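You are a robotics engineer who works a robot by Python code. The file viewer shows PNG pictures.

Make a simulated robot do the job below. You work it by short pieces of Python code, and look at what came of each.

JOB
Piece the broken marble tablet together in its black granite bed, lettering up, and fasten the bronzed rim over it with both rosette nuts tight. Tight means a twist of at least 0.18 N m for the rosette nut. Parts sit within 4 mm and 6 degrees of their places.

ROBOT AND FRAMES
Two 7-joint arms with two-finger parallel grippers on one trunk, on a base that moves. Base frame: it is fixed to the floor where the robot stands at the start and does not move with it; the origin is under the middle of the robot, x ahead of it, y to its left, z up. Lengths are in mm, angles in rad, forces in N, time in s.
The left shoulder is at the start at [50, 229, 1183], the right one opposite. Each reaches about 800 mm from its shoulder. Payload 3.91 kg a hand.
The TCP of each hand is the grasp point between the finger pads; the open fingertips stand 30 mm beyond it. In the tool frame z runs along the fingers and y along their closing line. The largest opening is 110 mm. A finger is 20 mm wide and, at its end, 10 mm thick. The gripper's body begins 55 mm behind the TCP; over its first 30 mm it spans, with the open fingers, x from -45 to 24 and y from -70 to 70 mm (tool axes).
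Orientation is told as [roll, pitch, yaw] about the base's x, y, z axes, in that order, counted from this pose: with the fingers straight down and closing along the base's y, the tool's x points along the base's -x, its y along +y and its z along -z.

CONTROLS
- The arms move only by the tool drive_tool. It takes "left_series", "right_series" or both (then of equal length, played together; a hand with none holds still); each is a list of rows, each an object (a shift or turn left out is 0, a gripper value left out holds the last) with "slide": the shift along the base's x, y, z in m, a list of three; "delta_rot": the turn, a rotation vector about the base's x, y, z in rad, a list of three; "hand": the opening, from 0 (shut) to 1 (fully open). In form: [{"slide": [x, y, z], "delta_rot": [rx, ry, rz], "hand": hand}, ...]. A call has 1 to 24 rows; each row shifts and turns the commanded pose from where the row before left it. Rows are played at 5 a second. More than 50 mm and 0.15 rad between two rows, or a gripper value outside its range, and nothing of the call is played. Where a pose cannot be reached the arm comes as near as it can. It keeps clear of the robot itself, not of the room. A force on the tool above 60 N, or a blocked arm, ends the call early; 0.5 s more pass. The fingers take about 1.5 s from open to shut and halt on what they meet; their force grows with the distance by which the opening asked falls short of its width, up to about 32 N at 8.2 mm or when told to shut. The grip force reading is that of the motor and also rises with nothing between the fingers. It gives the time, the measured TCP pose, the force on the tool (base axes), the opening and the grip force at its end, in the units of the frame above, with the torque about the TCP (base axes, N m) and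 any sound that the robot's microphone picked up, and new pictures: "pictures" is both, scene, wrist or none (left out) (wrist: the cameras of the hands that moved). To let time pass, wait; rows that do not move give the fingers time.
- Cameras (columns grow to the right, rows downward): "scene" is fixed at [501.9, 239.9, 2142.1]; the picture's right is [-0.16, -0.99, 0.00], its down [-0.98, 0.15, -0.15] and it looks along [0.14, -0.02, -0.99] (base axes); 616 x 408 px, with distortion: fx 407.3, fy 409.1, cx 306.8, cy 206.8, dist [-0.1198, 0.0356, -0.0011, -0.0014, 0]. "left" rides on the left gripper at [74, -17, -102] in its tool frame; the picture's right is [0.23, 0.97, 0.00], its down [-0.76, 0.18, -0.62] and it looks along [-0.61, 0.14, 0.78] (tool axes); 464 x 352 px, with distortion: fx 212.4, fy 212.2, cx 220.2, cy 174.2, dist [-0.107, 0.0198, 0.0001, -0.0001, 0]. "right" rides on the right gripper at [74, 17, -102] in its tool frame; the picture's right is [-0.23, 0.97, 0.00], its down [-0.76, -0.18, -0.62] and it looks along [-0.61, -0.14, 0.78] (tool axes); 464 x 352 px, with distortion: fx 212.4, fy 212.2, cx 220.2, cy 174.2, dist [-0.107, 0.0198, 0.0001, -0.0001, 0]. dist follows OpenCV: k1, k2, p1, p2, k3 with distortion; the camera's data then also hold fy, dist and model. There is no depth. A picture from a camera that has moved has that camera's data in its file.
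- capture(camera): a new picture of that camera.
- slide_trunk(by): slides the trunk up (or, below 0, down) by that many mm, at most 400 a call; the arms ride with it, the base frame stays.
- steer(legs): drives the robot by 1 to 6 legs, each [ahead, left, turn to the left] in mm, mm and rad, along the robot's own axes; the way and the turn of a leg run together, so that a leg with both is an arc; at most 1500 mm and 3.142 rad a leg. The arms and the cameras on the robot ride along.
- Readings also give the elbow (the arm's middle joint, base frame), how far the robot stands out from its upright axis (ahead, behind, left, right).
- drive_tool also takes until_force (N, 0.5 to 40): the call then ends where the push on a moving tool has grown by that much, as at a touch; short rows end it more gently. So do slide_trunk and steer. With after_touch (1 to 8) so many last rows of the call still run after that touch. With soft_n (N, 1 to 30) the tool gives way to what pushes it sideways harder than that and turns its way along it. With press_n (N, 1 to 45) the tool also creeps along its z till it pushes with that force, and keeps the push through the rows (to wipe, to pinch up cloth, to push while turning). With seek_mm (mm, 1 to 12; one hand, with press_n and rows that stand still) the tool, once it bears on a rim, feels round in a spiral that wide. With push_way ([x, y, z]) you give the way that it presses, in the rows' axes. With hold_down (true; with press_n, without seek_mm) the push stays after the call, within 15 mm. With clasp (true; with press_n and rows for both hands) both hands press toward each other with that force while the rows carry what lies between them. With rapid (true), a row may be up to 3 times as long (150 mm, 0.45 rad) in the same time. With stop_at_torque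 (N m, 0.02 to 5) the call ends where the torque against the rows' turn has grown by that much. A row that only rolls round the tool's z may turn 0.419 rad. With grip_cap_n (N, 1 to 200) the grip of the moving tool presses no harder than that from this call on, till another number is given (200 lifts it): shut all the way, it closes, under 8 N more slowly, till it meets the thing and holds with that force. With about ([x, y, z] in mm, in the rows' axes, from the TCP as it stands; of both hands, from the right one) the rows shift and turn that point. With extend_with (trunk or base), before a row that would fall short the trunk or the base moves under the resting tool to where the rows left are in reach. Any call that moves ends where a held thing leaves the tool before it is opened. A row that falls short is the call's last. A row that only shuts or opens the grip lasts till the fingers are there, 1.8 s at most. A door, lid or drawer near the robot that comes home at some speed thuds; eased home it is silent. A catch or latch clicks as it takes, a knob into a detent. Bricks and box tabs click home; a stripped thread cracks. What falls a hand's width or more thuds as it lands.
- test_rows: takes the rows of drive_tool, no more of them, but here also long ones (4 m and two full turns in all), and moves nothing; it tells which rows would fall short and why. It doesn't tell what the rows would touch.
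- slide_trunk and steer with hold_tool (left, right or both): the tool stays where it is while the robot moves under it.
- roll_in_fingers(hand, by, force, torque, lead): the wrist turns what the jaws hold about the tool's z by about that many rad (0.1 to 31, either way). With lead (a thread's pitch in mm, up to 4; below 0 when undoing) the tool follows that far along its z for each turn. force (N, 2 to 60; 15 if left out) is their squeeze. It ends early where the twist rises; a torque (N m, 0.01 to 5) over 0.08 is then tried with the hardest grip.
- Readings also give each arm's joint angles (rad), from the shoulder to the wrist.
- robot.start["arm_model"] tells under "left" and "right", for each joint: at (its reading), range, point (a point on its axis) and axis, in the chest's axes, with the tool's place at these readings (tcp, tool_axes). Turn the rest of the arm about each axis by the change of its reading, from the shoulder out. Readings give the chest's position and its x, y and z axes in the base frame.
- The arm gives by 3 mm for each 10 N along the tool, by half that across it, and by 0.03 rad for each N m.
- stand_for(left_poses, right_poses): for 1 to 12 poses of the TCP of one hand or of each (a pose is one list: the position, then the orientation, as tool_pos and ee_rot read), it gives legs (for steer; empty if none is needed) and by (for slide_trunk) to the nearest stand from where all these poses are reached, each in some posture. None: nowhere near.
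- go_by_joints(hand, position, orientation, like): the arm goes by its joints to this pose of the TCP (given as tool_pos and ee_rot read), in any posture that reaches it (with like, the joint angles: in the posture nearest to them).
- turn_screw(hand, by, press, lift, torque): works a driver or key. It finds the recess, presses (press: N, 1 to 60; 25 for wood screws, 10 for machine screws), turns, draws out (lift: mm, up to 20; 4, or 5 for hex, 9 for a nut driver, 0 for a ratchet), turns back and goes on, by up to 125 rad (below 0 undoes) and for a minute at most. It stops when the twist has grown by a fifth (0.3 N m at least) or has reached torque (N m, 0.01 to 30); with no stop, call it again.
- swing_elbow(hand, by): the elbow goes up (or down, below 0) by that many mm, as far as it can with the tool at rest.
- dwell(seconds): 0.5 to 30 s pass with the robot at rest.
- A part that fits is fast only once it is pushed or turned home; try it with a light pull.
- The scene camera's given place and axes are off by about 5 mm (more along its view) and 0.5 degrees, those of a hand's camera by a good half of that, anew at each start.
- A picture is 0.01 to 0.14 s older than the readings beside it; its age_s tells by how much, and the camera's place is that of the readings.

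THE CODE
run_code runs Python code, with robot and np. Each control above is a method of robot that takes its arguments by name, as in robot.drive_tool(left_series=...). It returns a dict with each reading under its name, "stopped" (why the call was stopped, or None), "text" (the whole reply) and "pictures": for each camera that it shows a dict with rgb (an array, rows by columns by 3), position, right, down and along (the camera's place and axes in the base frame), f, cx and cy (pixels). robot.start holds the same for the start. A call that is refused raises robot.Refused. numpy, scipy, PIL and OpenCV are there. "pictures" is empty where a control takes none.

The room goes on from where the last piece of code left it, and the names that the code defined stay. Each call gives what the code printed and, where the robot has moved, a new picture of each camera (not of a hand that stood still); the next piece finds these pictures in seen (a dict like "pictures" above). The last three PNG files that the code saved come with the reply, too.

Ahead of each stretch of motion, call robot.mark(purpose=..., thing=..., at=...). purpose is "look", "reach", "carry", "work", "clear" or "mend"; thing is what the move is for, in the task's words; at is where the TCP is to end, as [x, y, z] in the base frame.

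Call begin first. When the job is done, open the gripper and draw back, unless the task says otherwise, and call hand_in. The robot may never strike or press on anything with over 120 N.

Request:
begin()

```text
The code runs in /workdir/runs/start0.
t: 0.0
left_tool_pos: [245.7, 651.3, 1049.6]
left_ee_rot: [-0.001, 0.0, -0.001]
left_contact_force: [0.0, 1.0, -0.7]
left_ft_torque: [-0.02, -0.01, -0.02]
left_grip_width: 110.0
left_grasp_force: 0.1
left_joint angles: [1.784, 0.375, 1.525, 1.529, 1.372, 1.546, 1.236]
left_elbow: [322.7, 359.8, 1245.4]
right_tool_pos: [351.9, 26.7, 1149.1]
right_ee_rot: [0.0, 0.0, 0.0]
right_contact_force: [1.1, -0.5, 0.5]
right_ft_torque: [0.01, 0.02, 0.03]
right_grip_width: 110.2
right_grasp_force: 0.0
right_joint angles: [1.778, 0.166, -1.283, 1.735, -1.306, 1.848, -1.504]
right_elbow: [351.2, -260.8, 1251.7]
trunk travel left (down, up): [-403.0, 100.0]
robot x, y, heading: [0.6, 0.7, 0.001]
stands out: [414.0, 295.0, 721.0, 316.0]
chest position: [-0.0, 0.1, 1182.9]
chest axes: [[1.0, 0.0, 0.0], [0.0, 1.0, 0.0], [0.0, 0.0, 1.0]]
at 0 s; pictures: scene, right, left
```

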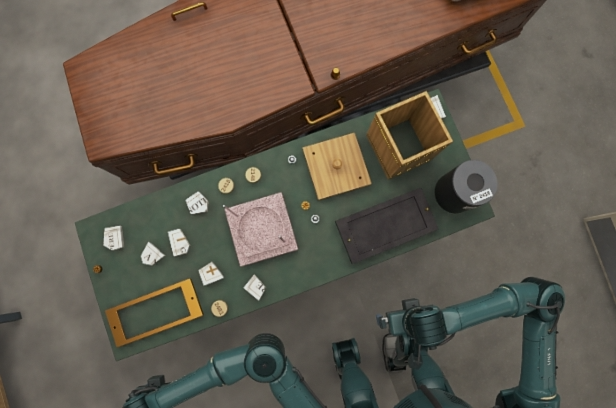

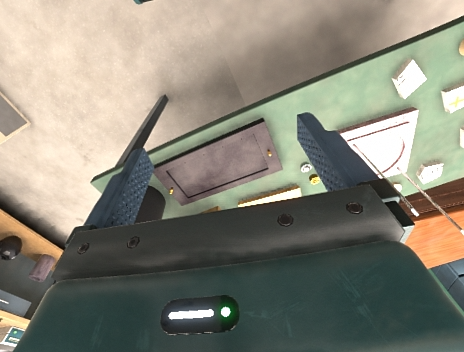

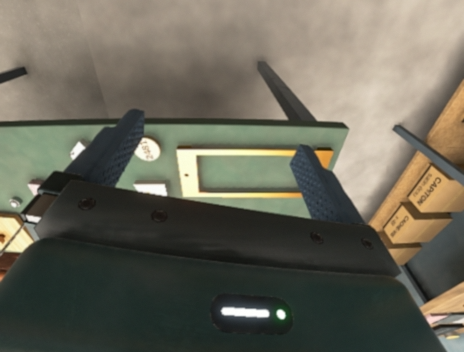

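```python
import cv2, numpy as np
from PIL import Image
S=robot.start
print(S.keys())
print({k:(v if k!='rgb' else v.shape) for k,v in S['pictures']['scene'].items()})
print({k:(v if k!='rgb' else v.shape) for k,v in S['pictures']['left'].items()})
print(S['arm_model'])
im=S['pictures']['scene']['rgb']
def crop(im,x0,y0,x1,y1,s,name):
    c=im[y0:y1,x0:x1]
    c=cv2.resize(c,None,fx=s,fy=s,interpolation=cv2.INTER_CUBIC)
    Image.fromarray(c).save(name)
crop(im,60,150,320,370,5,'a.png')
crop(im,270,80,520,290,5,'b.png')
```

```text
dict_keys(['stopped', 'text', 't', 'left_tool_pos', 'left_ee_rot', 'left_contact_force', 'left_ft_torque', 'left_grip_width', 'left_grasp_force', 'left_joint angles', 'left_elbow', 'right_tool_pos', 'right_ee_rot', 'right_contact_force', 'right_ft_torque', 'right_grip_width', 'right_grasp_force', 'right_joint angles', 'right_elbow', 'trunk travel left (down, up)', 'robot x, y, heading', 'stands out', 'chest position', 'chest axes', 'pictures', 'arm_model'])
{'position': array([ 501.9,  239.9, 2142.1]), 'right': array([-0.1553, -0.9879,  0.    ]), 'down': array([-0.9773,  0.1537, -0.1461]), 'along': array([ 0.1444, -0.0227, -0.9893]), 'f': 407.3, 'cx': 306.8, 'cy': 206.8, 'fy': 409.1, 'dist': array([-0.1198,  0.0356, -0.0011, -0.0014,  0.    ]), 'model': 'radial', 'age_s': 0.031, 'rgb': (408, 616, 3)}
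{'position': array([ 170.9,  633.7, 1152.9]), 'right': array([-2.265e-01,  9.740e-01, -3.000e-04]), 'down': array([0.7614, 0.1773, 0.6236]), 'along': array([ 0.6074,  0.141 , -0.7818]), 'f': 212.4, 'cx': 220.2, 'cy': 174.2, 'fy': 212.2, 'dist': array([-1.07e-01,  1.98e-02,  1.00e-04, -1.00e-04,  0.00e+00]), 'model': 'radial', 'age_s': 0.039, 'rgb': (352, 464, 3)}
{'left': {'at': [1.78442, 0.37455, 1.52472, 1.52926, 1.37165, 1.54636, 1.23587], 'range': [[-1.15192, 2.96706], [-0.40143, 2.56563], [-2.56563, 2.56563], [0.03491, 2.51327], [-2.86234, 2.86234], [-2.00713, 2.00713], [-3.00197, 3.00197]], 'point': [[50.0, 164.6, 0.0], [50.0, 229.0, 0.0], [134.6, 263.0, 18.3], [324.6, 361.0, 60.5], [311.5, 458.2, 62.1], [244.5, 650.8, 57.2], [244.5, 650.8, 2.2]], 'axis': [[0.0, -1.0, 0.0], [-0.212, 0.0, 0.9773], [-0.9095, -0.3658, -0.1973], [-0.1953, -0.0428, 0.9798], [0.3287, -0.9441, 0.0243], [-0.9444, -0.3288, -0.0006], [-0.0006, -0.0003, 1.0]], 'slides': [False, False, False, False, False, False, False], 'tcp': [244.6, 650.8, -132.8], 'tool_axes': [[-1.0, -0.0001, -0.0006], [-0.0001, 1.0, 0.0003], [0.0006, 0.0003, -1.0]]}, 'right': {'at': [1.77849, 0.16581, -1.28212, 1.73556, -1.30603, 1.84813, -1.50447], 'range': [[-1.15192, 2.96706], [-0.40143, 2.56563], [-2.56563, 2.56563], [0.03491, 2.51327], [-2.86234, 2.86234], [-2.00713, 2.00713], [-3.00197, 3.00197]], 'point': [[50.0, -164.6, 0.0], [50.0, -229.0, 0.0], [139.8, -244.3, 18.9], [351.1, -261.2, 69.3], [364.4, -169.3, 100.6], [351.4, 26.5, 156.4], [351.4, 26.5, 101.4]], 'axis': [[0.0, -1.0, 0.0], [0.2062, 0.0, -0.9785], [0.9651, -0.165, 0.2033], [-0.2436, -0.2809, 0.9283], [-0.0636, 0.9597, 0.2737], [-0.9978, -0.0662, 0.0], [0.0, -0.0001, -1.0]], 'slides': [False, False, False, False, False, False, False], 'tcp': [351.4, 26.5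, -33.6], 'tool_axes': [[-1.0, 0.0, 0.0], [0.0, 1.0, -0.0001], [0.0, -0.0001, -1.0]]}}
at 0 s; pictures: a.png, b.png
```

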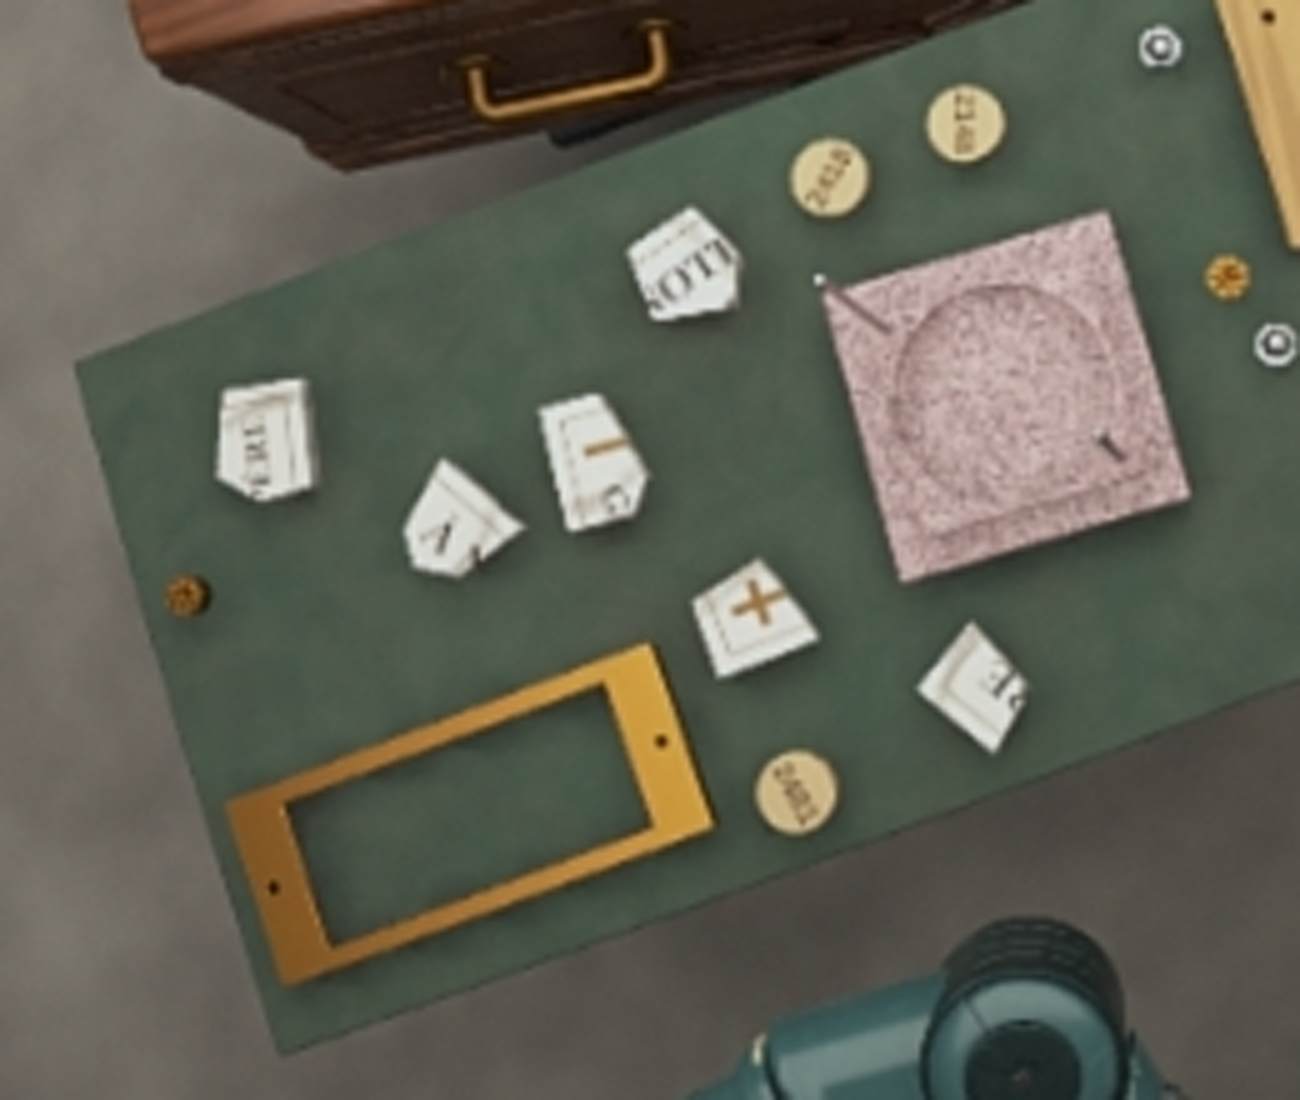

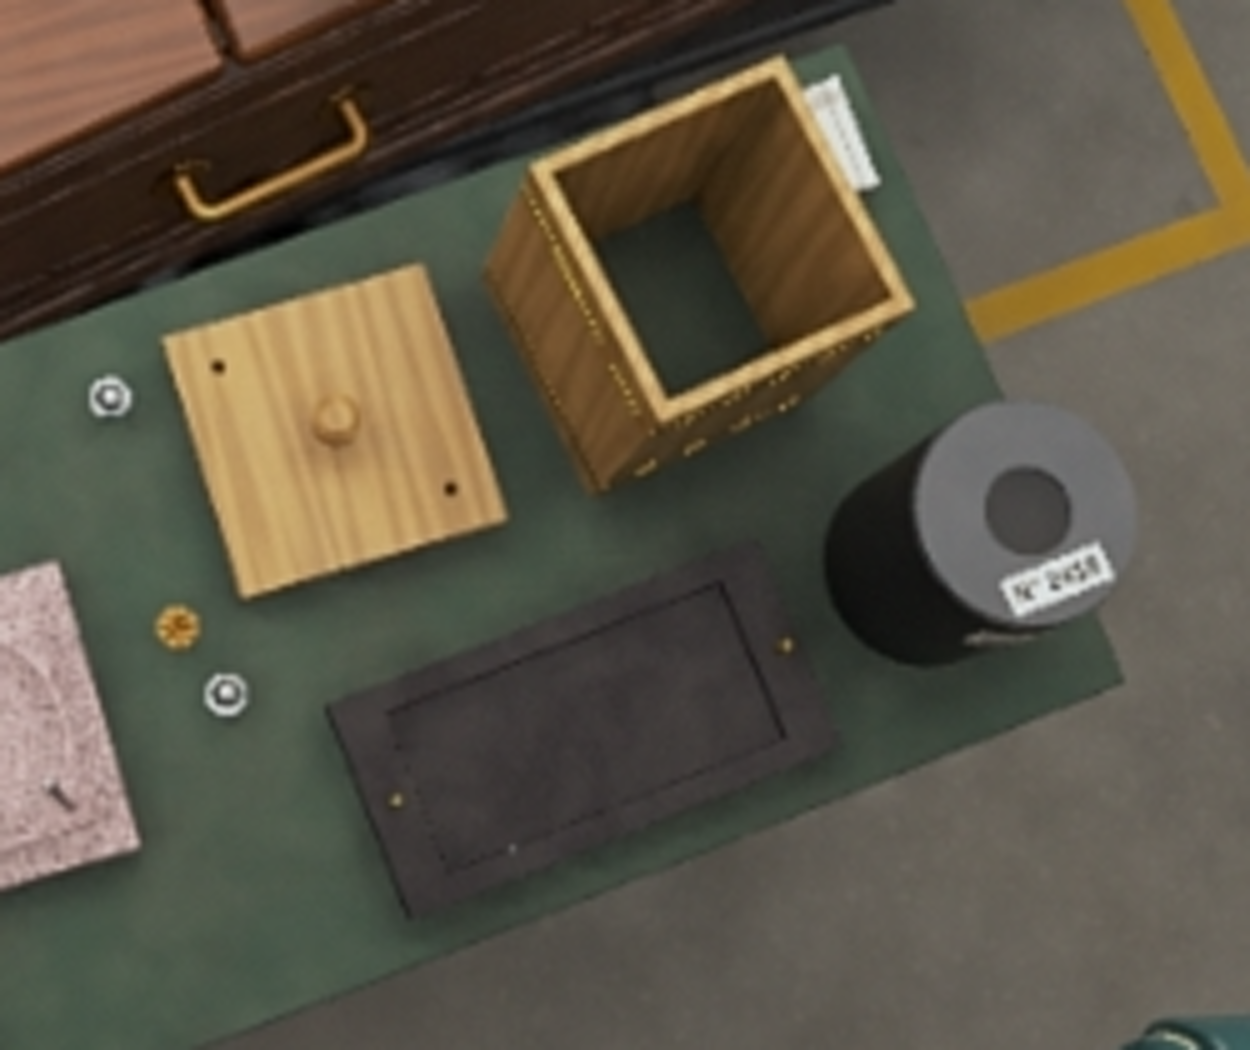

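```python
def K_(p): return np.array([[p['f'],0,p['cx']],[0,p['fy'],p['cy']],[0,0,1]])
def Rm(p):
    R=np.array([p['right'],p['down'],p['along']]).T
    u,s,vt=np.linalg.svd(R); return u@vt
def ray(p,uv):
    uv=np.array(uv,float).reshape(-1,1,2)
    n=cv2.undistortPointsIter(uv,K_(p),np.array(p['dist'],float),None,None,(3,100,1e-9)).reshape(-1,2)
    d=np.c_[n,np.ones(len(n))]@Rm(p).T
    return d/np.linalg.norm(d,axis=1)[:,None]
def onz(p,uv,z):
    d=ray(p,uv); t=(z-p['position'][2])/d[:,2]
    return p['position']+d*t[:,None]
def proj(p,X):
    X=np.array(X,float).reshape(-1,3)
    c=(X-p['position'])@Rm(p)
    x=c[:,0]/c[:,2];y=c[:,1]/c[:,2];r2=x*x+y*y
    k1,k2,p1,p2,k3=p['dist']
    f=1+k1*r2+k2*r2*r2+k3*r2**3
    xd=x*f+2*p1*x*y+p2*(r2+2*x*x); yd=y*f+p1*(r2+2*y*y)+2*p2*x*y
    return np.c_[p['f']*xd+p['cx'],p['fy']*yd+p['cy']]
def tri(obs):
    A=np.zeros((3,3));b=np.zeros(3)
    for p,uv in obs:
        d=ray(p,uv)[0];M=np.eye(3)-np.outer(d,d);A+=M;b+=M@p['position']
    X=np.linalg.solve(A,b)
    return X,[float(np.linalg.norm(proj(p,X)[0]-np.array(uv))) for p,uv in obs]
def avg(cam,n=8):
    ps=[robot.capture(camera=cam)['pictures'][cam] for i in range(n)]
    p=dict(ps[0]); p['rgbf']=np.mean([q['rgb'].astype(np.float32) for q in ps],0); p['rgb']=np.clip(p['rgbf']+.5,0,255).astype(np.uint8)
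    for k in ['position','right','down','along']: p[k]=np.mean([q[k] for q in ps],0)
    return p
sc0=avg('scene',16); L0=avg('left'); R0=avg('right')
crop(R0['rgb'],130,20,464,230,4,'a.png')
crop(L0['rgb'],0,90,360,240,4,'b.png')
print(robot.capture(camera='scene')['text'])
```

```text
taken
at 0 s; pictures: a.png, b.png
```

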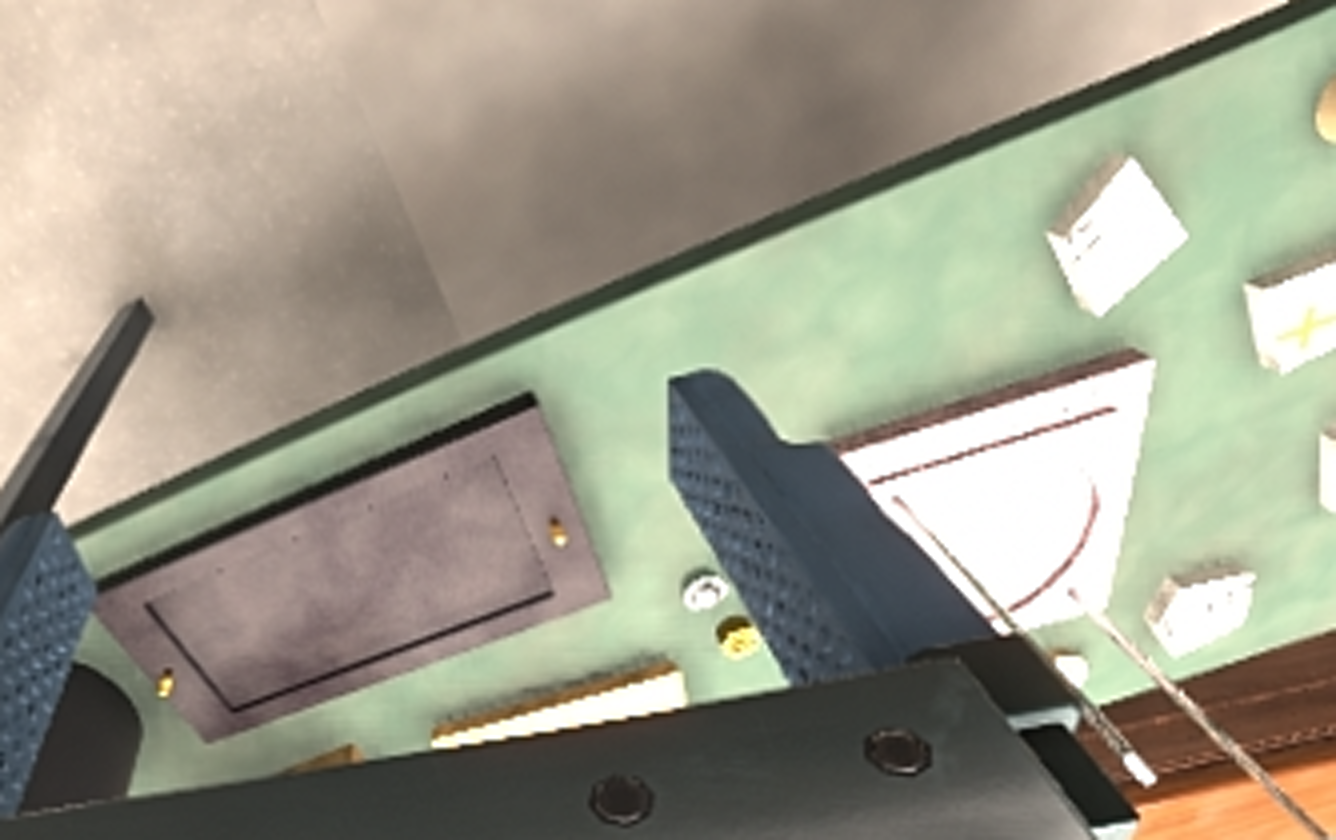

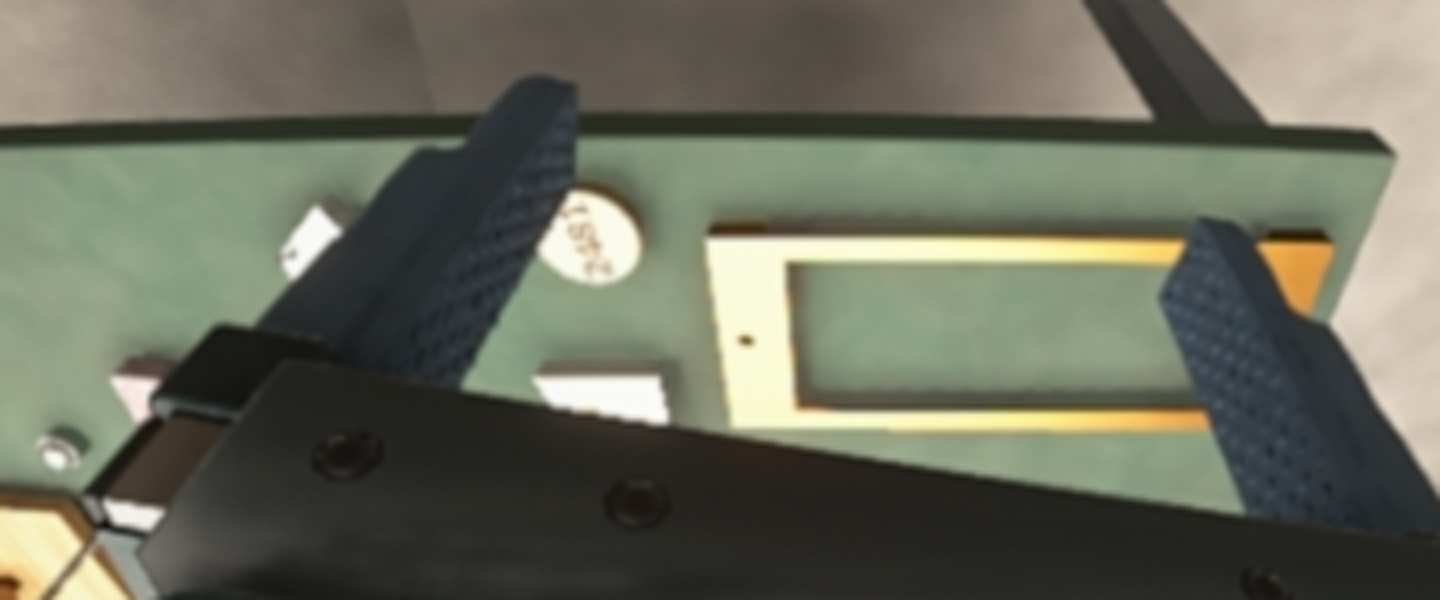

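```python
def cp(x0,y0,s): return lambda X,Y:((X+.5)/s-.5+x0,(Y+.5)/s-.5+y0)
A=cp(60,150,5);B=cp(270,80,5);Rr=cp(130,20,4);Ll=cp(0,90,4)
np.set_printoptions(precision=1,suppress=True,linewidth=150)
for n,o in dict(
 tablecorner=[(sc0,A(283,1056)),(L0,Ll(1396,155))],
 rimhole=[(sc0,A(660,741)),(L0,Ll(746,340))],
 rimc1=[(sc0,A(715,826)),(L0,Ll(706,238))],
 rimc2=[(sc0,A(286,989)),(L0,Ll(1334,244))],
 rimc3=[(sc0,A(651,643)),(L0,Ll(731,427))],
 bedc1=[(sc0,B(411,918)),(R0,Rr(536,405))],
 bedc2=[(sc0,B(329,706)),(R0,Rr(610,596))],
 bedc3=[(sc0,B(757,541)),(R0,Rr(207,743))],
 pock1=[(sc0,B(722,581)),(R0,Rr(234,713))],
 pock2=[(sc0,B(786,738)),(R0,Rr(146,604))],
 pock3=[(sc0,B(388,713)),(R0,Rr(553,596))],
 stud1=[(sc0,B(397,799)),(R0,Rr(560,539))],
 stud2=[(sc0,B(787,645)),(R0,Rr(163,690))],
 nut=[(sc0,B(178,627)),(R0,Rr(738,641))],
 silver=[(sc0,B(226,694)),(R0,Rr(705,594)),(L0,Ll(58,453))],
 rod1top=[(sc0,A(1101,437)),(R0,Rr(1148,781))],
 plinth=[(sc0,A(902,582)),(R0,Rr(1154,361)),(L0,Ll(111,376))],
 shard=[(sc0,A(996,754)),(R0,Rr(1131,157))],
 shardb=[(sc0,A(917,688)),(R0,Rr(1188,235))],
 shardc=[(sc0,A(973,622)),(R0,Rr(1101,317))],
 ).items():
    print(n,*tri(o))
```

```text
tablecorner [287.9 915.5 786.1] [0.9861526036230956, 1.66726737946408]
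rimhole [460.1 626.9 803.2] [0.01661349003965836, 0.02535692845707148]
rimc1 [401.2 598.9 802.9] [0.24206067759453273, 0.40893034268383266]
rimc2 [333.6 899.5 802.9] [0.8720415555303819, 1.4138436789481104]
rimc3 [524.1 625.5 804.7] [0.3570247889555393, 0.5012283983685456]
bedc1 [491.5  92.9 815.1] [0.34030820516137694, 0.5105390715028747]
bedc2 [635.  124.4 816.6] [0.11478788964509525, 0.14738494648565087]
bedc3 [ 698.  -173.9  825.1] [0.49625729153771747, 0.558155306418764]
pock1 [ 675.7 -145.8  822.2] [0.5504080090871668, 0.6336519637757795]
pock2 [ 566.5 -167.7  825.5] [0.4067161576995216, 0.52022409157919]
pock3 [624.1  87.5 819.7] [0.16749984856136388, 0.2153382760208813]
stud1 [566.9  93.3 840. ] [0.15127488260331892, 0.2112169406756227]
stud2 [ 624.8 -175.1  843.4] [0.26940051001423354, 0.3284249059904696]
nut [703.4 213.8 807.2] [0.060097960378823256, 0.073381561918174]
silver [655.5 189.9 806.8] [0.370202572562529, 0.07054477500029571, 0.5194231301238295]
rod1top [ 592.1  299.2 1048.1] [0.02516480968646236, 0.04562601898332166]
plinth [498.5 393.5 896.4] [19.627868971922375, 8.117241421490986, 30.42547471854017]
shard [420.1 409.5 808.2] [0.012480410237730935, 0.02430006687170372]
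shardb [468.5 455.  806.7] [0.3594394364023, 0.6608723368059486]
shardc [505.1 412.3 811.6] [0.32207659434397456, 0.5403665481833445]
at 0 s; pictures: none, as the robot has not moved
```

```python
def ortho(p,cx,cy,z,w,h,s,ang=0,interp=cv2.INTER_CUBIC,key='rgb'):
    # picture: up = +x (turned by ang), right = -y ; w,h in mm ; s px per mm
    W=int(w*s);H=int(h*s)
    j,i=np.meshgrid(np.arange(W),np.arange(H))
    a=-(i-H/2)/s; b=-(j-W/2)/s
    c,sn=np.cos(ang),np.sin(ang)
    X=np.stack([cx+c*a-sn*b,cy+sn*a+c*b,np.full(a.shape,z)],-1).reshape(-1,3)
    uv=proj(p,X).reshape(H,W,2).astype(np.float32)
    return cv2.remap(p[key],uv[...,0],uv[...,1],interp)
def grid(im,cx,cy,s,step=50):
    im=im.copy();H,W=im.shape[:2]
    for x in range(int((cx-H/2/s)//step+1)*step,int(cx+H/2/s),step):
        i=int(round(H/2-(x-cx)*s)); 
        for j in range(0,W,6): im[min(i,H-1),j]=(0,255,255)
        cv2.putText(im,str(x),(2,i-2),0,.45,(255,255,0),1)
    for y in range(int((cy-W/2/s)//step+1)*step,int(cy+W/2/s),step):
        j=int(round(W/2-(y-cy)*s))
        for i in range(0,H,6): im[i,min(j,W-1)]=(0,255,255)
        cv2.putText(im,str(y),(j+2,12),0,.45,(255,255,0),1)
    return im
def sv(im,n): Image.fromarray(np.clip(im,0,255).astype(np.uint8)).save(n)
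sv(grid(ortho(sc0,600,280,808,1400,900,1.1),600,280,1.1,100),'a.png')
sv(grid(ortho(sc0,600,660,808,600,440,2.6),600,660,2.6,50),'b.png')
```

```text
at 0 s; pictures: a.png, b.png
```

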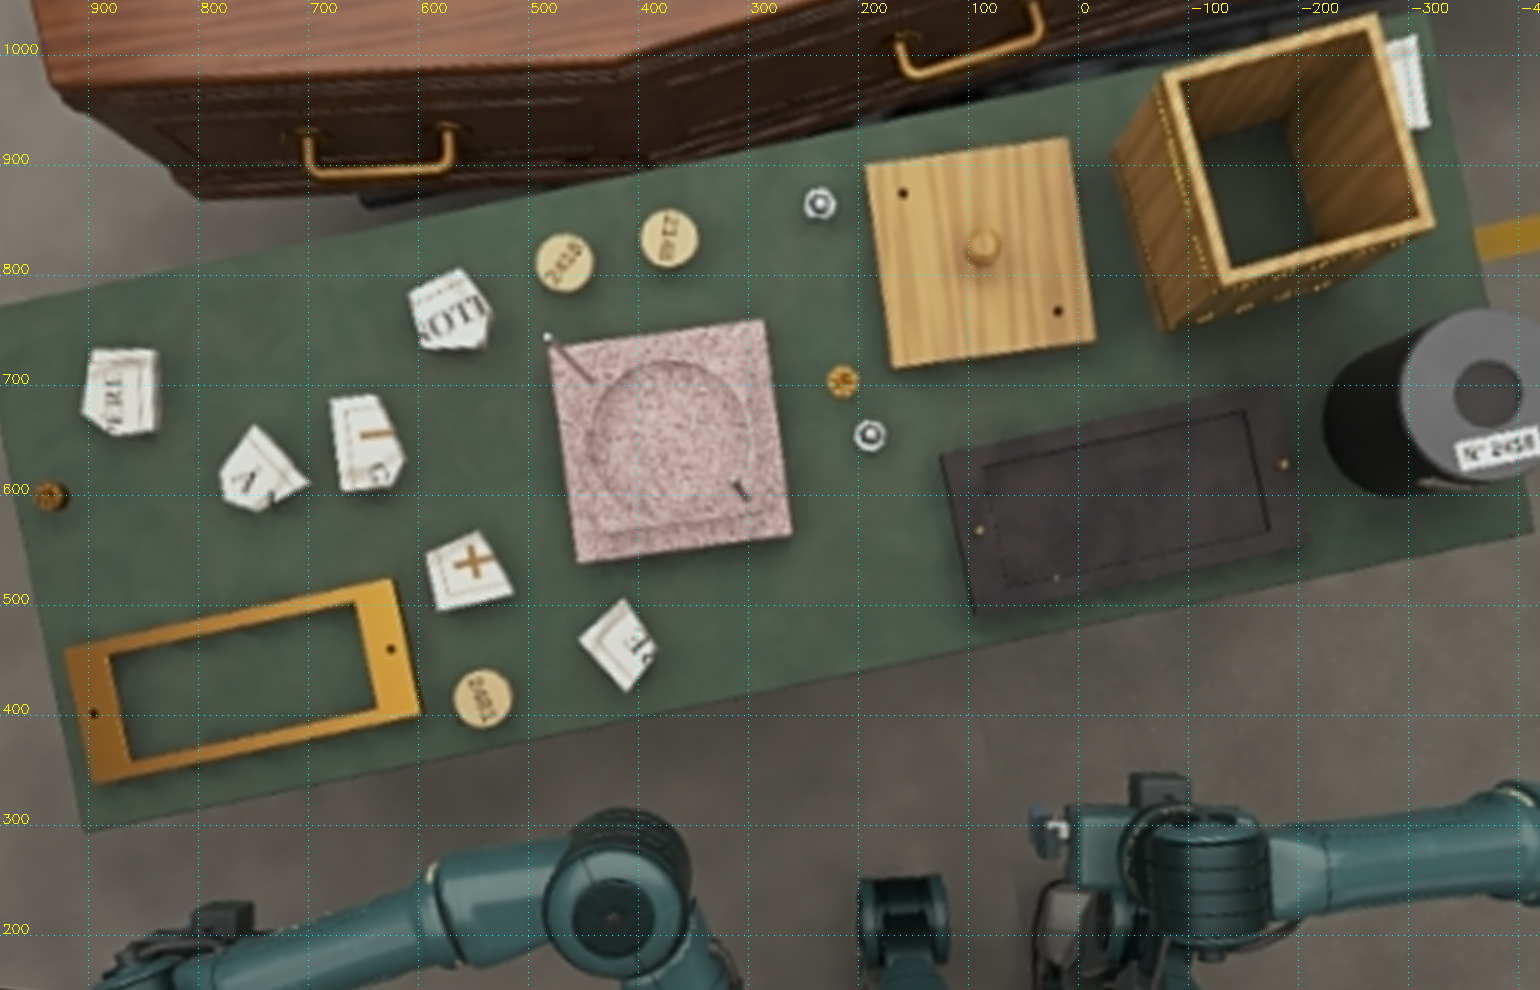

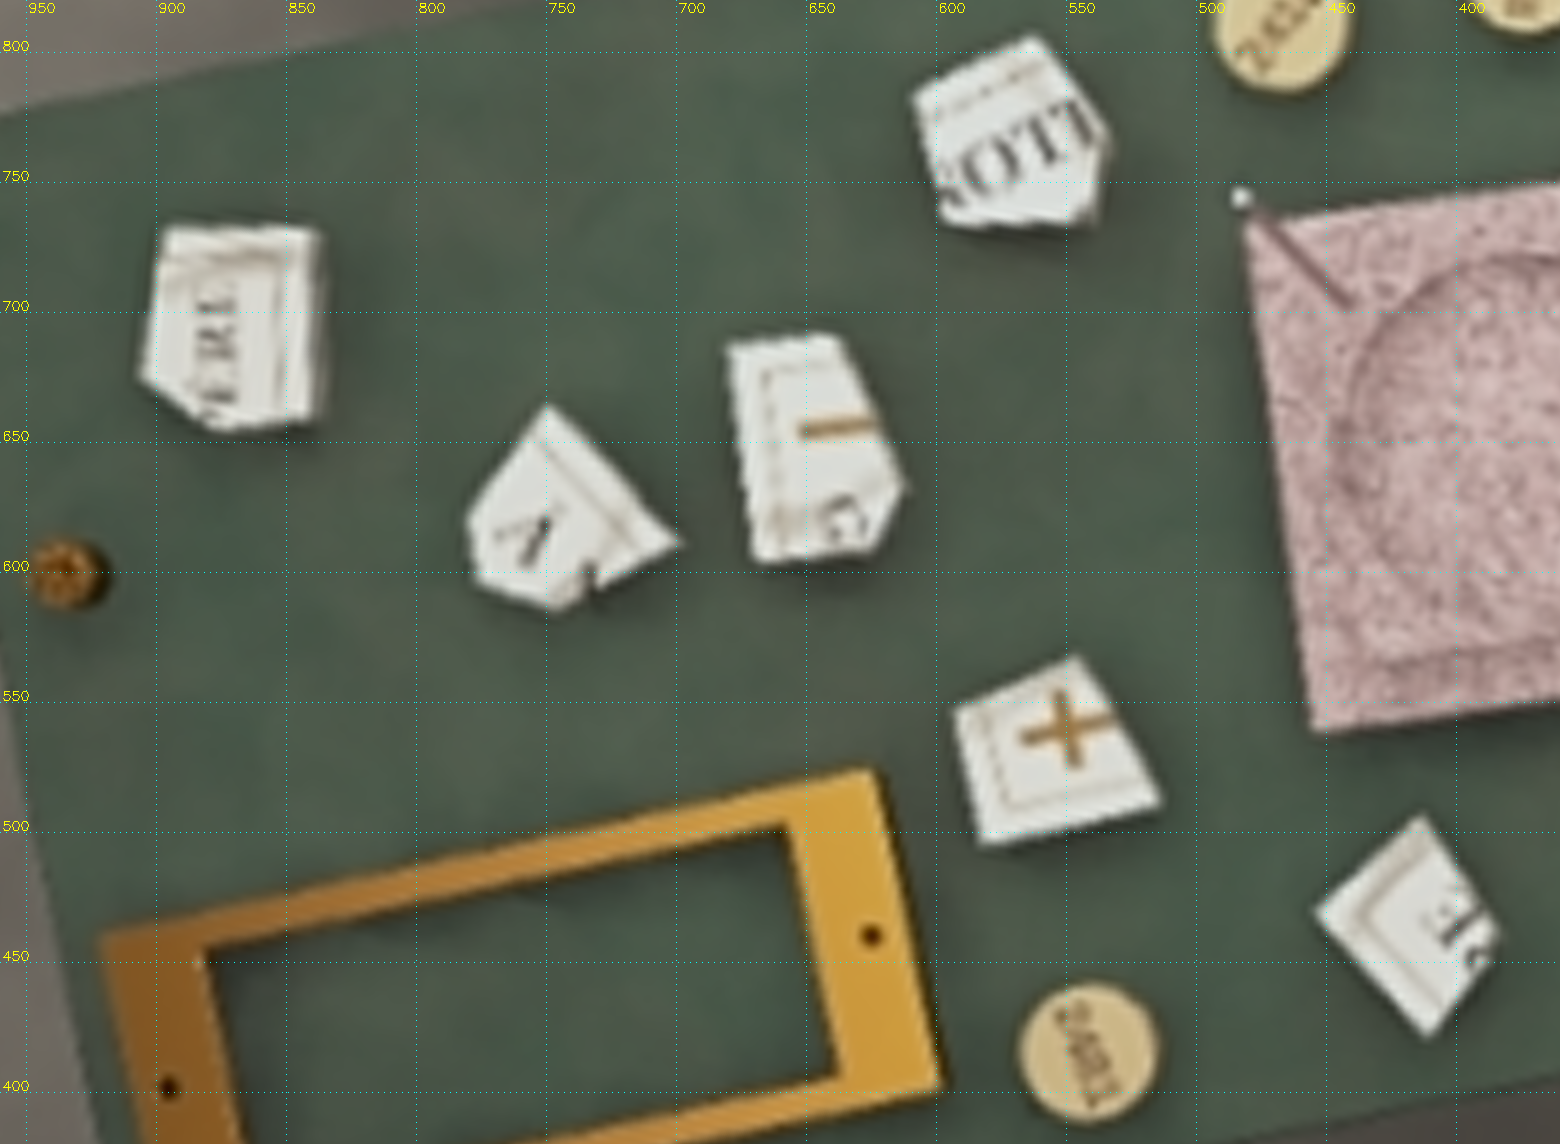

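```python
def b2w(pts): 
    pts=np.array(pts,float); return np.c_[600-(pts[:,1]-572)/2.6,660-(pts[:,0]-780)/2.6]
P0=dict(
 ERT=b2w([(163,227),(316,229),(316,418),(218,432),(139,376)]),
 A=b2w([(547,401),(683,542),(555,612),(476,582),(466,515)]),
 G=b2w([(726,344),(835,332),(905,485),(872,550),(754,564)]),
 X=b2w([(951,710),(1076,654),(1162,803),(981,846)]),
 E=b2w([(1313,910),(1421,814),(1501,932),(1428,1039)]),
 OTT=b2w([(911,95),(1037,34),(1108,135),(1088,220),(944,226)]))
tiles=[]
for k,v in P0.items():
    e=np.roll(v,-1,0)-v
    a=np.degrees(np.arctan2(e[:,1],e[:,0]))
    print(k,v.mean(0),np.linalg.norm(e,axis=1),(180+(a-np.roll(a,1)))%360,cv2.contourArea(v.astype(np.float32)))
    t=ortho(sc0,*v.mean(0),808,100,100,5,interp=cv2.INTER_LANCZOS4,key='rgbf')
    t=t+1.0*(t-cv2.GaussianBlur(t,(0,0),12))
    tiles.append(t)
sv(np.vstack([np.hstack(tiles[:3]),np.hstack(tiles[3:])]),'a.png')
```

```text
ERT [690.6 871.4] [58.9 72.7 38.1 37.2 58. ] [ 98.4  90.7  98.1 136.5 116.2] 4651.775302322581
A [616.  750.2] [75.3 56.1 32.5 26.1 53.8] [ 79.4  74.7 130.5 119.3 136.1] 3739.9425709750503
G [645.  645.2] [42.2 64.7 28.  45.7 85.3] [ 89.  108.3 128.5 123.7  90.5] 4449.48237221688
X [530.3 559. ] [52.7 66.2 71.6 53.6] [101.7  95.9  73.4  89.1] 3649.927491859533
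E [464.7 415.5] [55.6 54.8 49.8 66.5] [ 89.9  82.5 111.6  76. ] 3117.306671142578
OTT [765.4 568.6] [53.8 47.5 33.6 55.4 52. ] [101.7  99.3 131.7 105.6 101.8] 3969.231450006366
at 0 s; pictures: a.png
```

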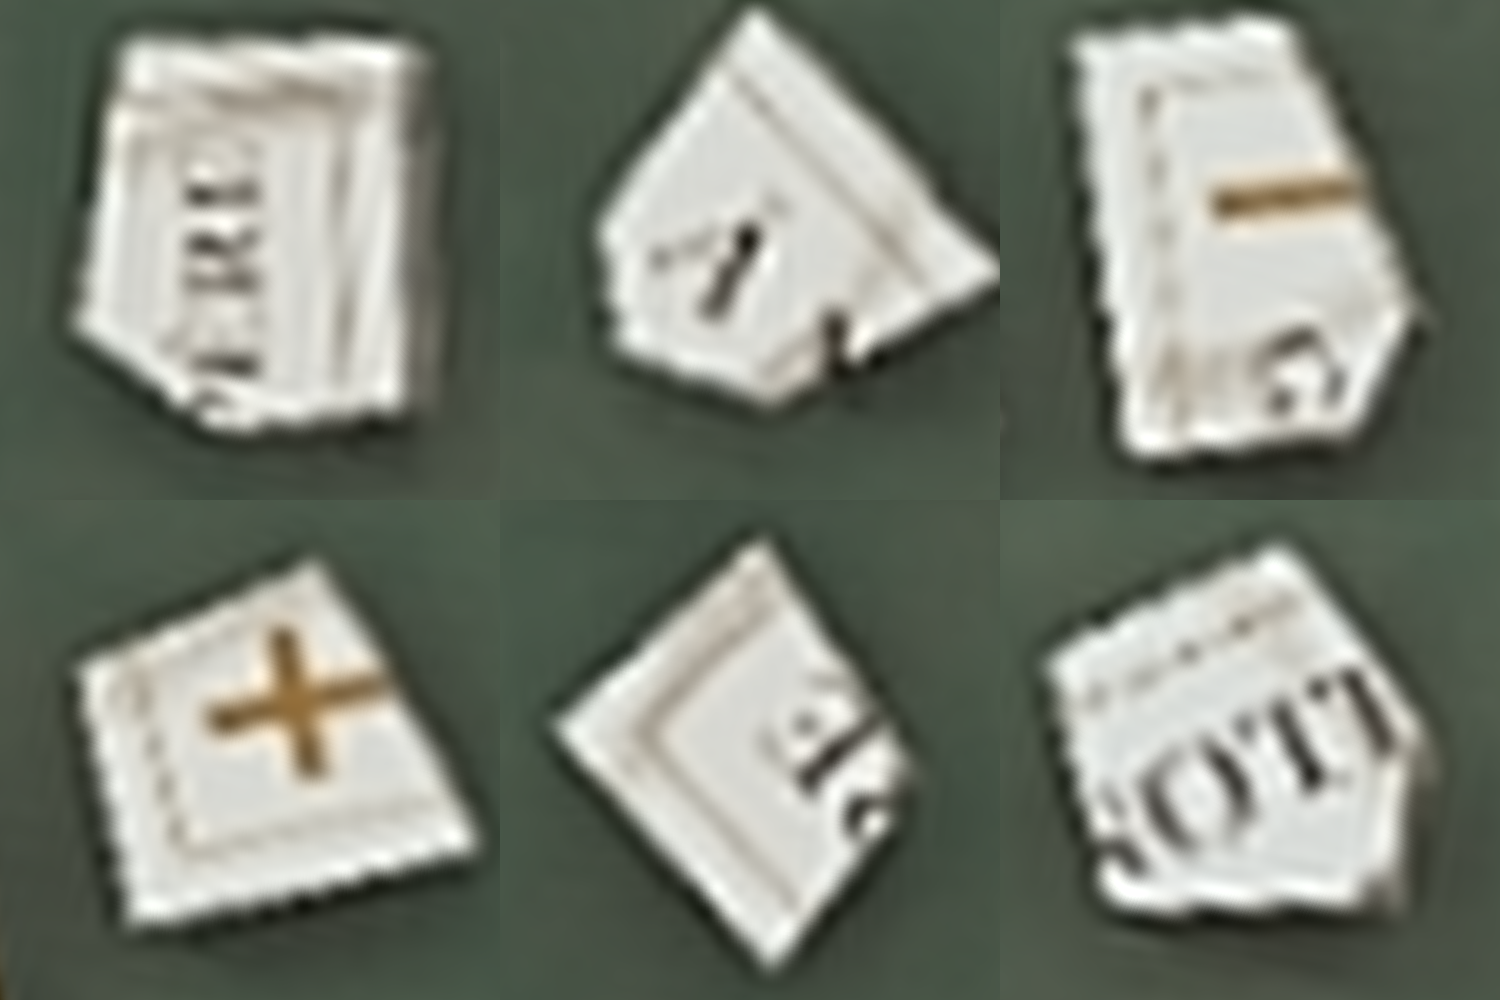

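```python
crop(sc0['rgb'],100,260,616,408,3,'a.png')
crop(sc0['rgb'],410,80,470,140,14,'b.png')
crop(sc0['rgb'],0,0,616,408,2.5,'c.png')
for n,uv,z in [('boxb1',B(597,493),790),('boxb2',B(484,270),790),('t1',B(662,422),1020),('t2',B(530,165),1020),('t3',B(780,57),1020),('t4',B(915,305),1020),
 ('sh',B(838,75),808),('sh',B(880,184),808),('tab',B(1123,682),790),('tab',B(843,47),790),('tab',A(75,362),790),('tab',A(283,1056),790),('urnb',B(921,568),790),('urnt',B(1027,513),990),('rod2',A(820,280),1048),('rod2b',A(890,332),815)]:
    print(n,onz(sc0,uv,z))
```

```text
boxb1 [[752.6 -83.4 790. ]]
boxb2 [[919.5 -35.2 790. ]]
t1 [[ 744.7  -73.3 1020. ]]
t2 [[ 907.1  -26.8 1020. ]]
t3 [[ 952.2 -188.1 1020. ]]
t4 [[ 791.  -235.2 1020. ]]
sh [[1018.4 -307.5  808. ]]
sh [[ 935.  -319.6  808. ]]
tab [[ 567.4 -422.5  790. ]]
tab [[1045.8 -323.3  790. ]]
tab [[ 771.1 1010.5  790. ]]
tab [[290.1 910.6 790. ]]
urnb [[ 667.  -296.6  790. ]]
urnt [[ 664.8 -288.2  990. ]]
rod2 [[ 700.   438.5 1048. ]]
rod2b [[700.8 439.2 815. ]]
at 0 s; pictures: a.png, b.png, c.png
```

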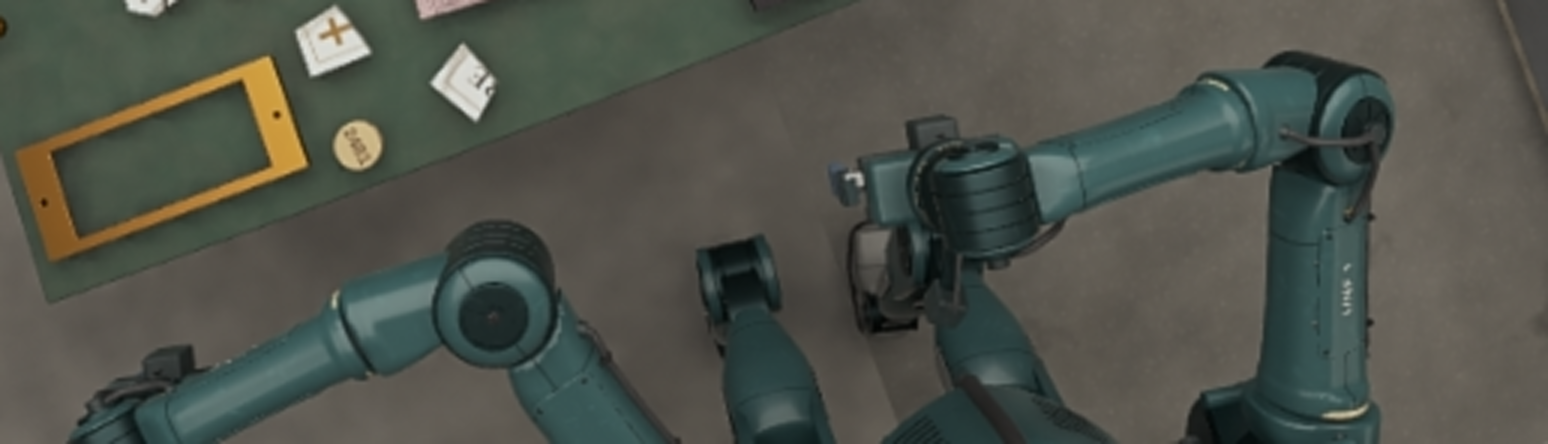

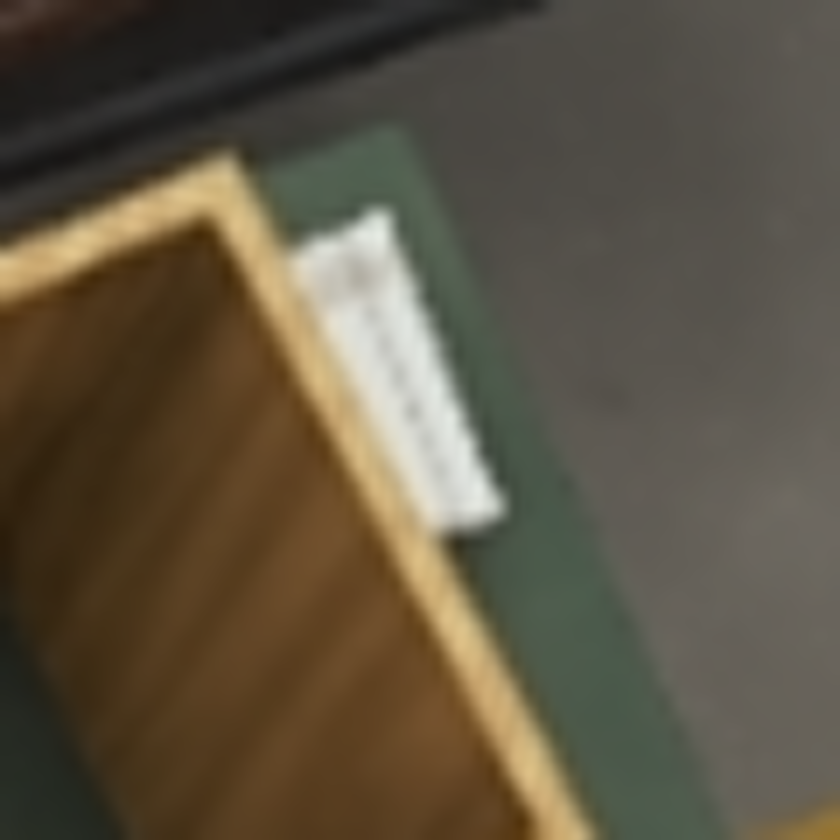

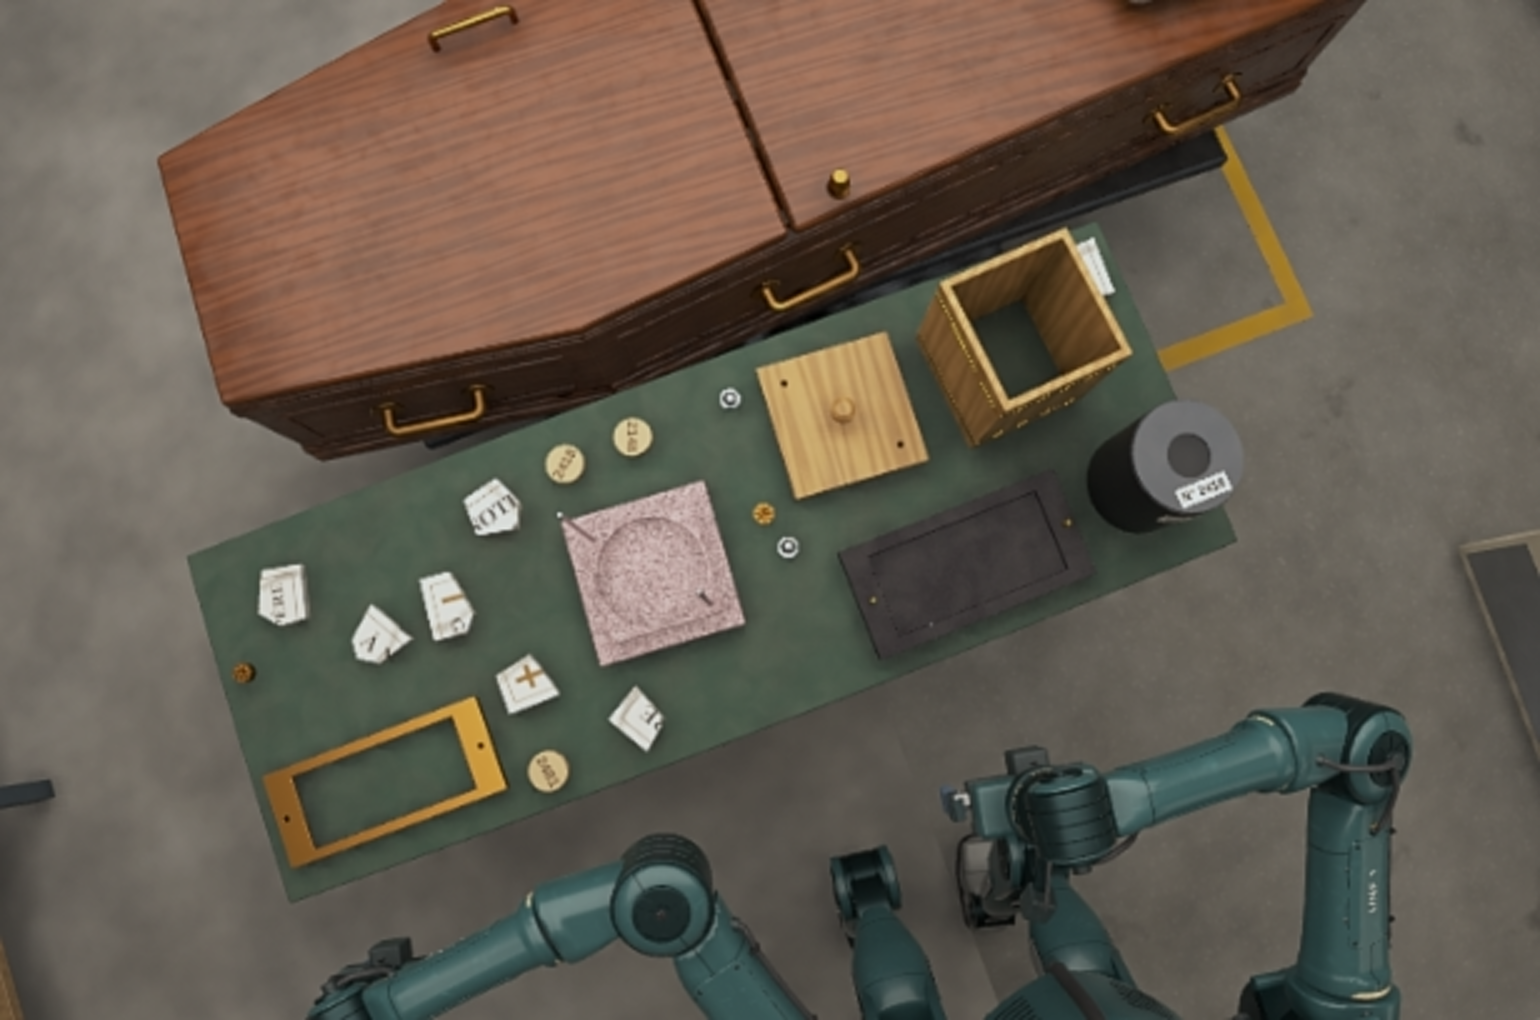

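```python
from scipy.optimize import least_squares
from scipy.ndimage import map_coordinates
from scipy.spatial.transform import Rotation as Rot
print('legs',onz(R0,(165,97),0),onz(L0,(262,63),0))
def R2(a): return np.array([[np.cos(a),-np.sin(a)],[np.sin(a),np.cos(a)]])
# tablet vertices (u right, v up)
V0=dict(TL=(-118,54),TR=(118,54),BL=(-118,-54),BR=(118,-54),t1=(-66,54),t2=(5,54),t3=(55,54),b1=(-35,-54),b2=(48,-54),l=(-118,-14),r=(118,0),
 a=(-57,4),b=(-35,-10),c=(-8,2),d=(38,-16),e=(65,8),f=(45,-18))
topo=dict(X=['t1','a','l','TL'],G=['BL','l','a','b','b1'],A=['t1','t2','c','b','a'],OTT=['t2','t3','e','d','c'],E=['TR','r','e','t3'],ERT=['r','BR','b2','d','e'])
def rigid(Asrc,Bdst):
    a=Asrc.mean(0);b=Bdst.mean(0);H=(Asrc-a).T@(Bdst-b)
    th=np.arctan2(H[0,1]-H[1,0],H[0,0]+H[1,1]); return th,b-R2(th)@a
def inset(v,d):
    e=np.roll(v,-1,0)-v; e=e/np.linalg.norm(e,axis=1)[:,None]
    n=np.c_[-e[:,1],e[:,0]]
    if (n[0]@(v.mean(0)-v[0]))<0:n=-n
    c=(n*v).sum(1)+d
    return np.array([np.linalg.solve(np.array([n[i-1],n[i]]),[c[i-1],c[i]]) for i in range(len(v))])
def mkV(x):
    L,H=x[0],x[1]
    return dict(TL=(-L,H),TR=(L,H),BL=(-L,-H),BR=(L,-H),t1=(x[2],H),t2=(x[3],H),t3=(x[4],H),b1=(x[5],-H),b2=(x[6],-H),l=(-L,x[7]),r=(L,x[8]),a=x[9:11],b=x[11:13],c=x[13:15],d=x[15:17],e=x[17:19])
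x0=np.array([118,54,-66,5,55,-35,48,-14,0,-57,4,-35,-10,-8,2,38,-16,65,8],float)
def res(x):
    V=mkV(x);r=[]
    for k,t in topo.items():
        m=np.array([V[n] for n in t]);o=inset(P0[k],0.5);th,tt=rigid(m,o);r+=list((m@R2(th).T+tt-o).ravel())
    return r
s=least_squares(res,x0);print(s.x,np.std(s.fun),np.abs(s.fun).max());V=mkV(s.x);xt=s.x
topo['RAND']=['b1','b','c','d','b2']
can=np.zeros((700,1400,3),np.float32);pose0={}
for k,t in topo.items():
    m=np.array([V[n] for n in t])
    e=np.roll(m,-1,0)-m
    print(k,t,np.linalg.norm(e,axis=1),'normals',np.degrees(np.arctan2(e[:,0],-e[:,1])))
    px=np.c_[700+5*m[:,0],350-5*m[:,1]].round().astype(np.int32)
    if k in P0:
        th,tt=rigid(m,P0[k]);pose0[k]=(th,tt);print('   angle',np.degrees(th))
        j,i=np.meshgrid(np.arange(1400),np.arange(700));uv=np.stack([(j-700)/5,(350-i)/5],-1).reshape(-1,2)@R2(th).T+tt
        q=proj(sc0,np.c_[uv,np.full(len(uv),808)]).reshape(700,1400,2).astype(np.float32)
        w=cv2.remap(sc0['rgbf'],q[...,0],q[...,1],cv2.INTER_CUBIC);mk=cv2.fillPoly(np.zeros((700,1400),np.uint8),[px],1)>0
        can[mk]=w[mk]
    cv2.polylines(can,[px],True,(255,0,0),1)
sv(can,'a.png')
```

```text
legs [[ 603.7 -370.3    0. ]] [[323.5 884.1   0. ]]
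[120.6  56.  -68.5   4.6  56.1 -36.6  48.6 -14.5   1.5 -58.4   4.3 -36.5 -10.8  -7.3   4.3  43.7 -17.6  65.3   9.9] 0.5746710574231271 1.4435701662985139
X ['t1', 'a', 'l', 'TL'] [52.6 65.  70.4 52.2] normals [ 11.  -73.2 180.   90. ]
   angle 13.060676296377608
G ['BL', 'l', 'a', 'b', 'b1'] [41.5 65.  26.6 45.2 84.1] normals [180.  106.8  55.4  -0.1 -90. ]
   angle -172.7369937459629
A ['t1', 't2', 'c', 'b', 'a'] [73.  53.  32.9 26.6 52.6] normals [  90.   -12.9  -62.8 -124.6 -169. ]
   angle -137.06681425005658
OTT ['t2', 't3', 'e', 'd', 'c'] [51.5 47.  35.  55.5 53. ] normals [  90.    11.4  -38.2 -113.2  167.1]
   angle -64.53171909686691
E ['TR', 'r', 'e', 't3'] [54.4 55.9 47.  64.6] normals [   0.   -98.6 -168.6   90. ]
   angle 42.49578904466573
ERT ['r', 'BR', 'b2', 'd', 'e'] [57.5 72.  38.7 35.  55.9] normals [   0.   -90.  -172.7  141.8   81.4]
   angle 0.3204910269669323
RAND ['b1', 'b', 'c', 'd', 'b2'] [45.2 32.9 55.5 38.7 85.2] normals [179.9 117.2  66.8   7.3 -90. ]
at 0 s; pictures: a.png
```

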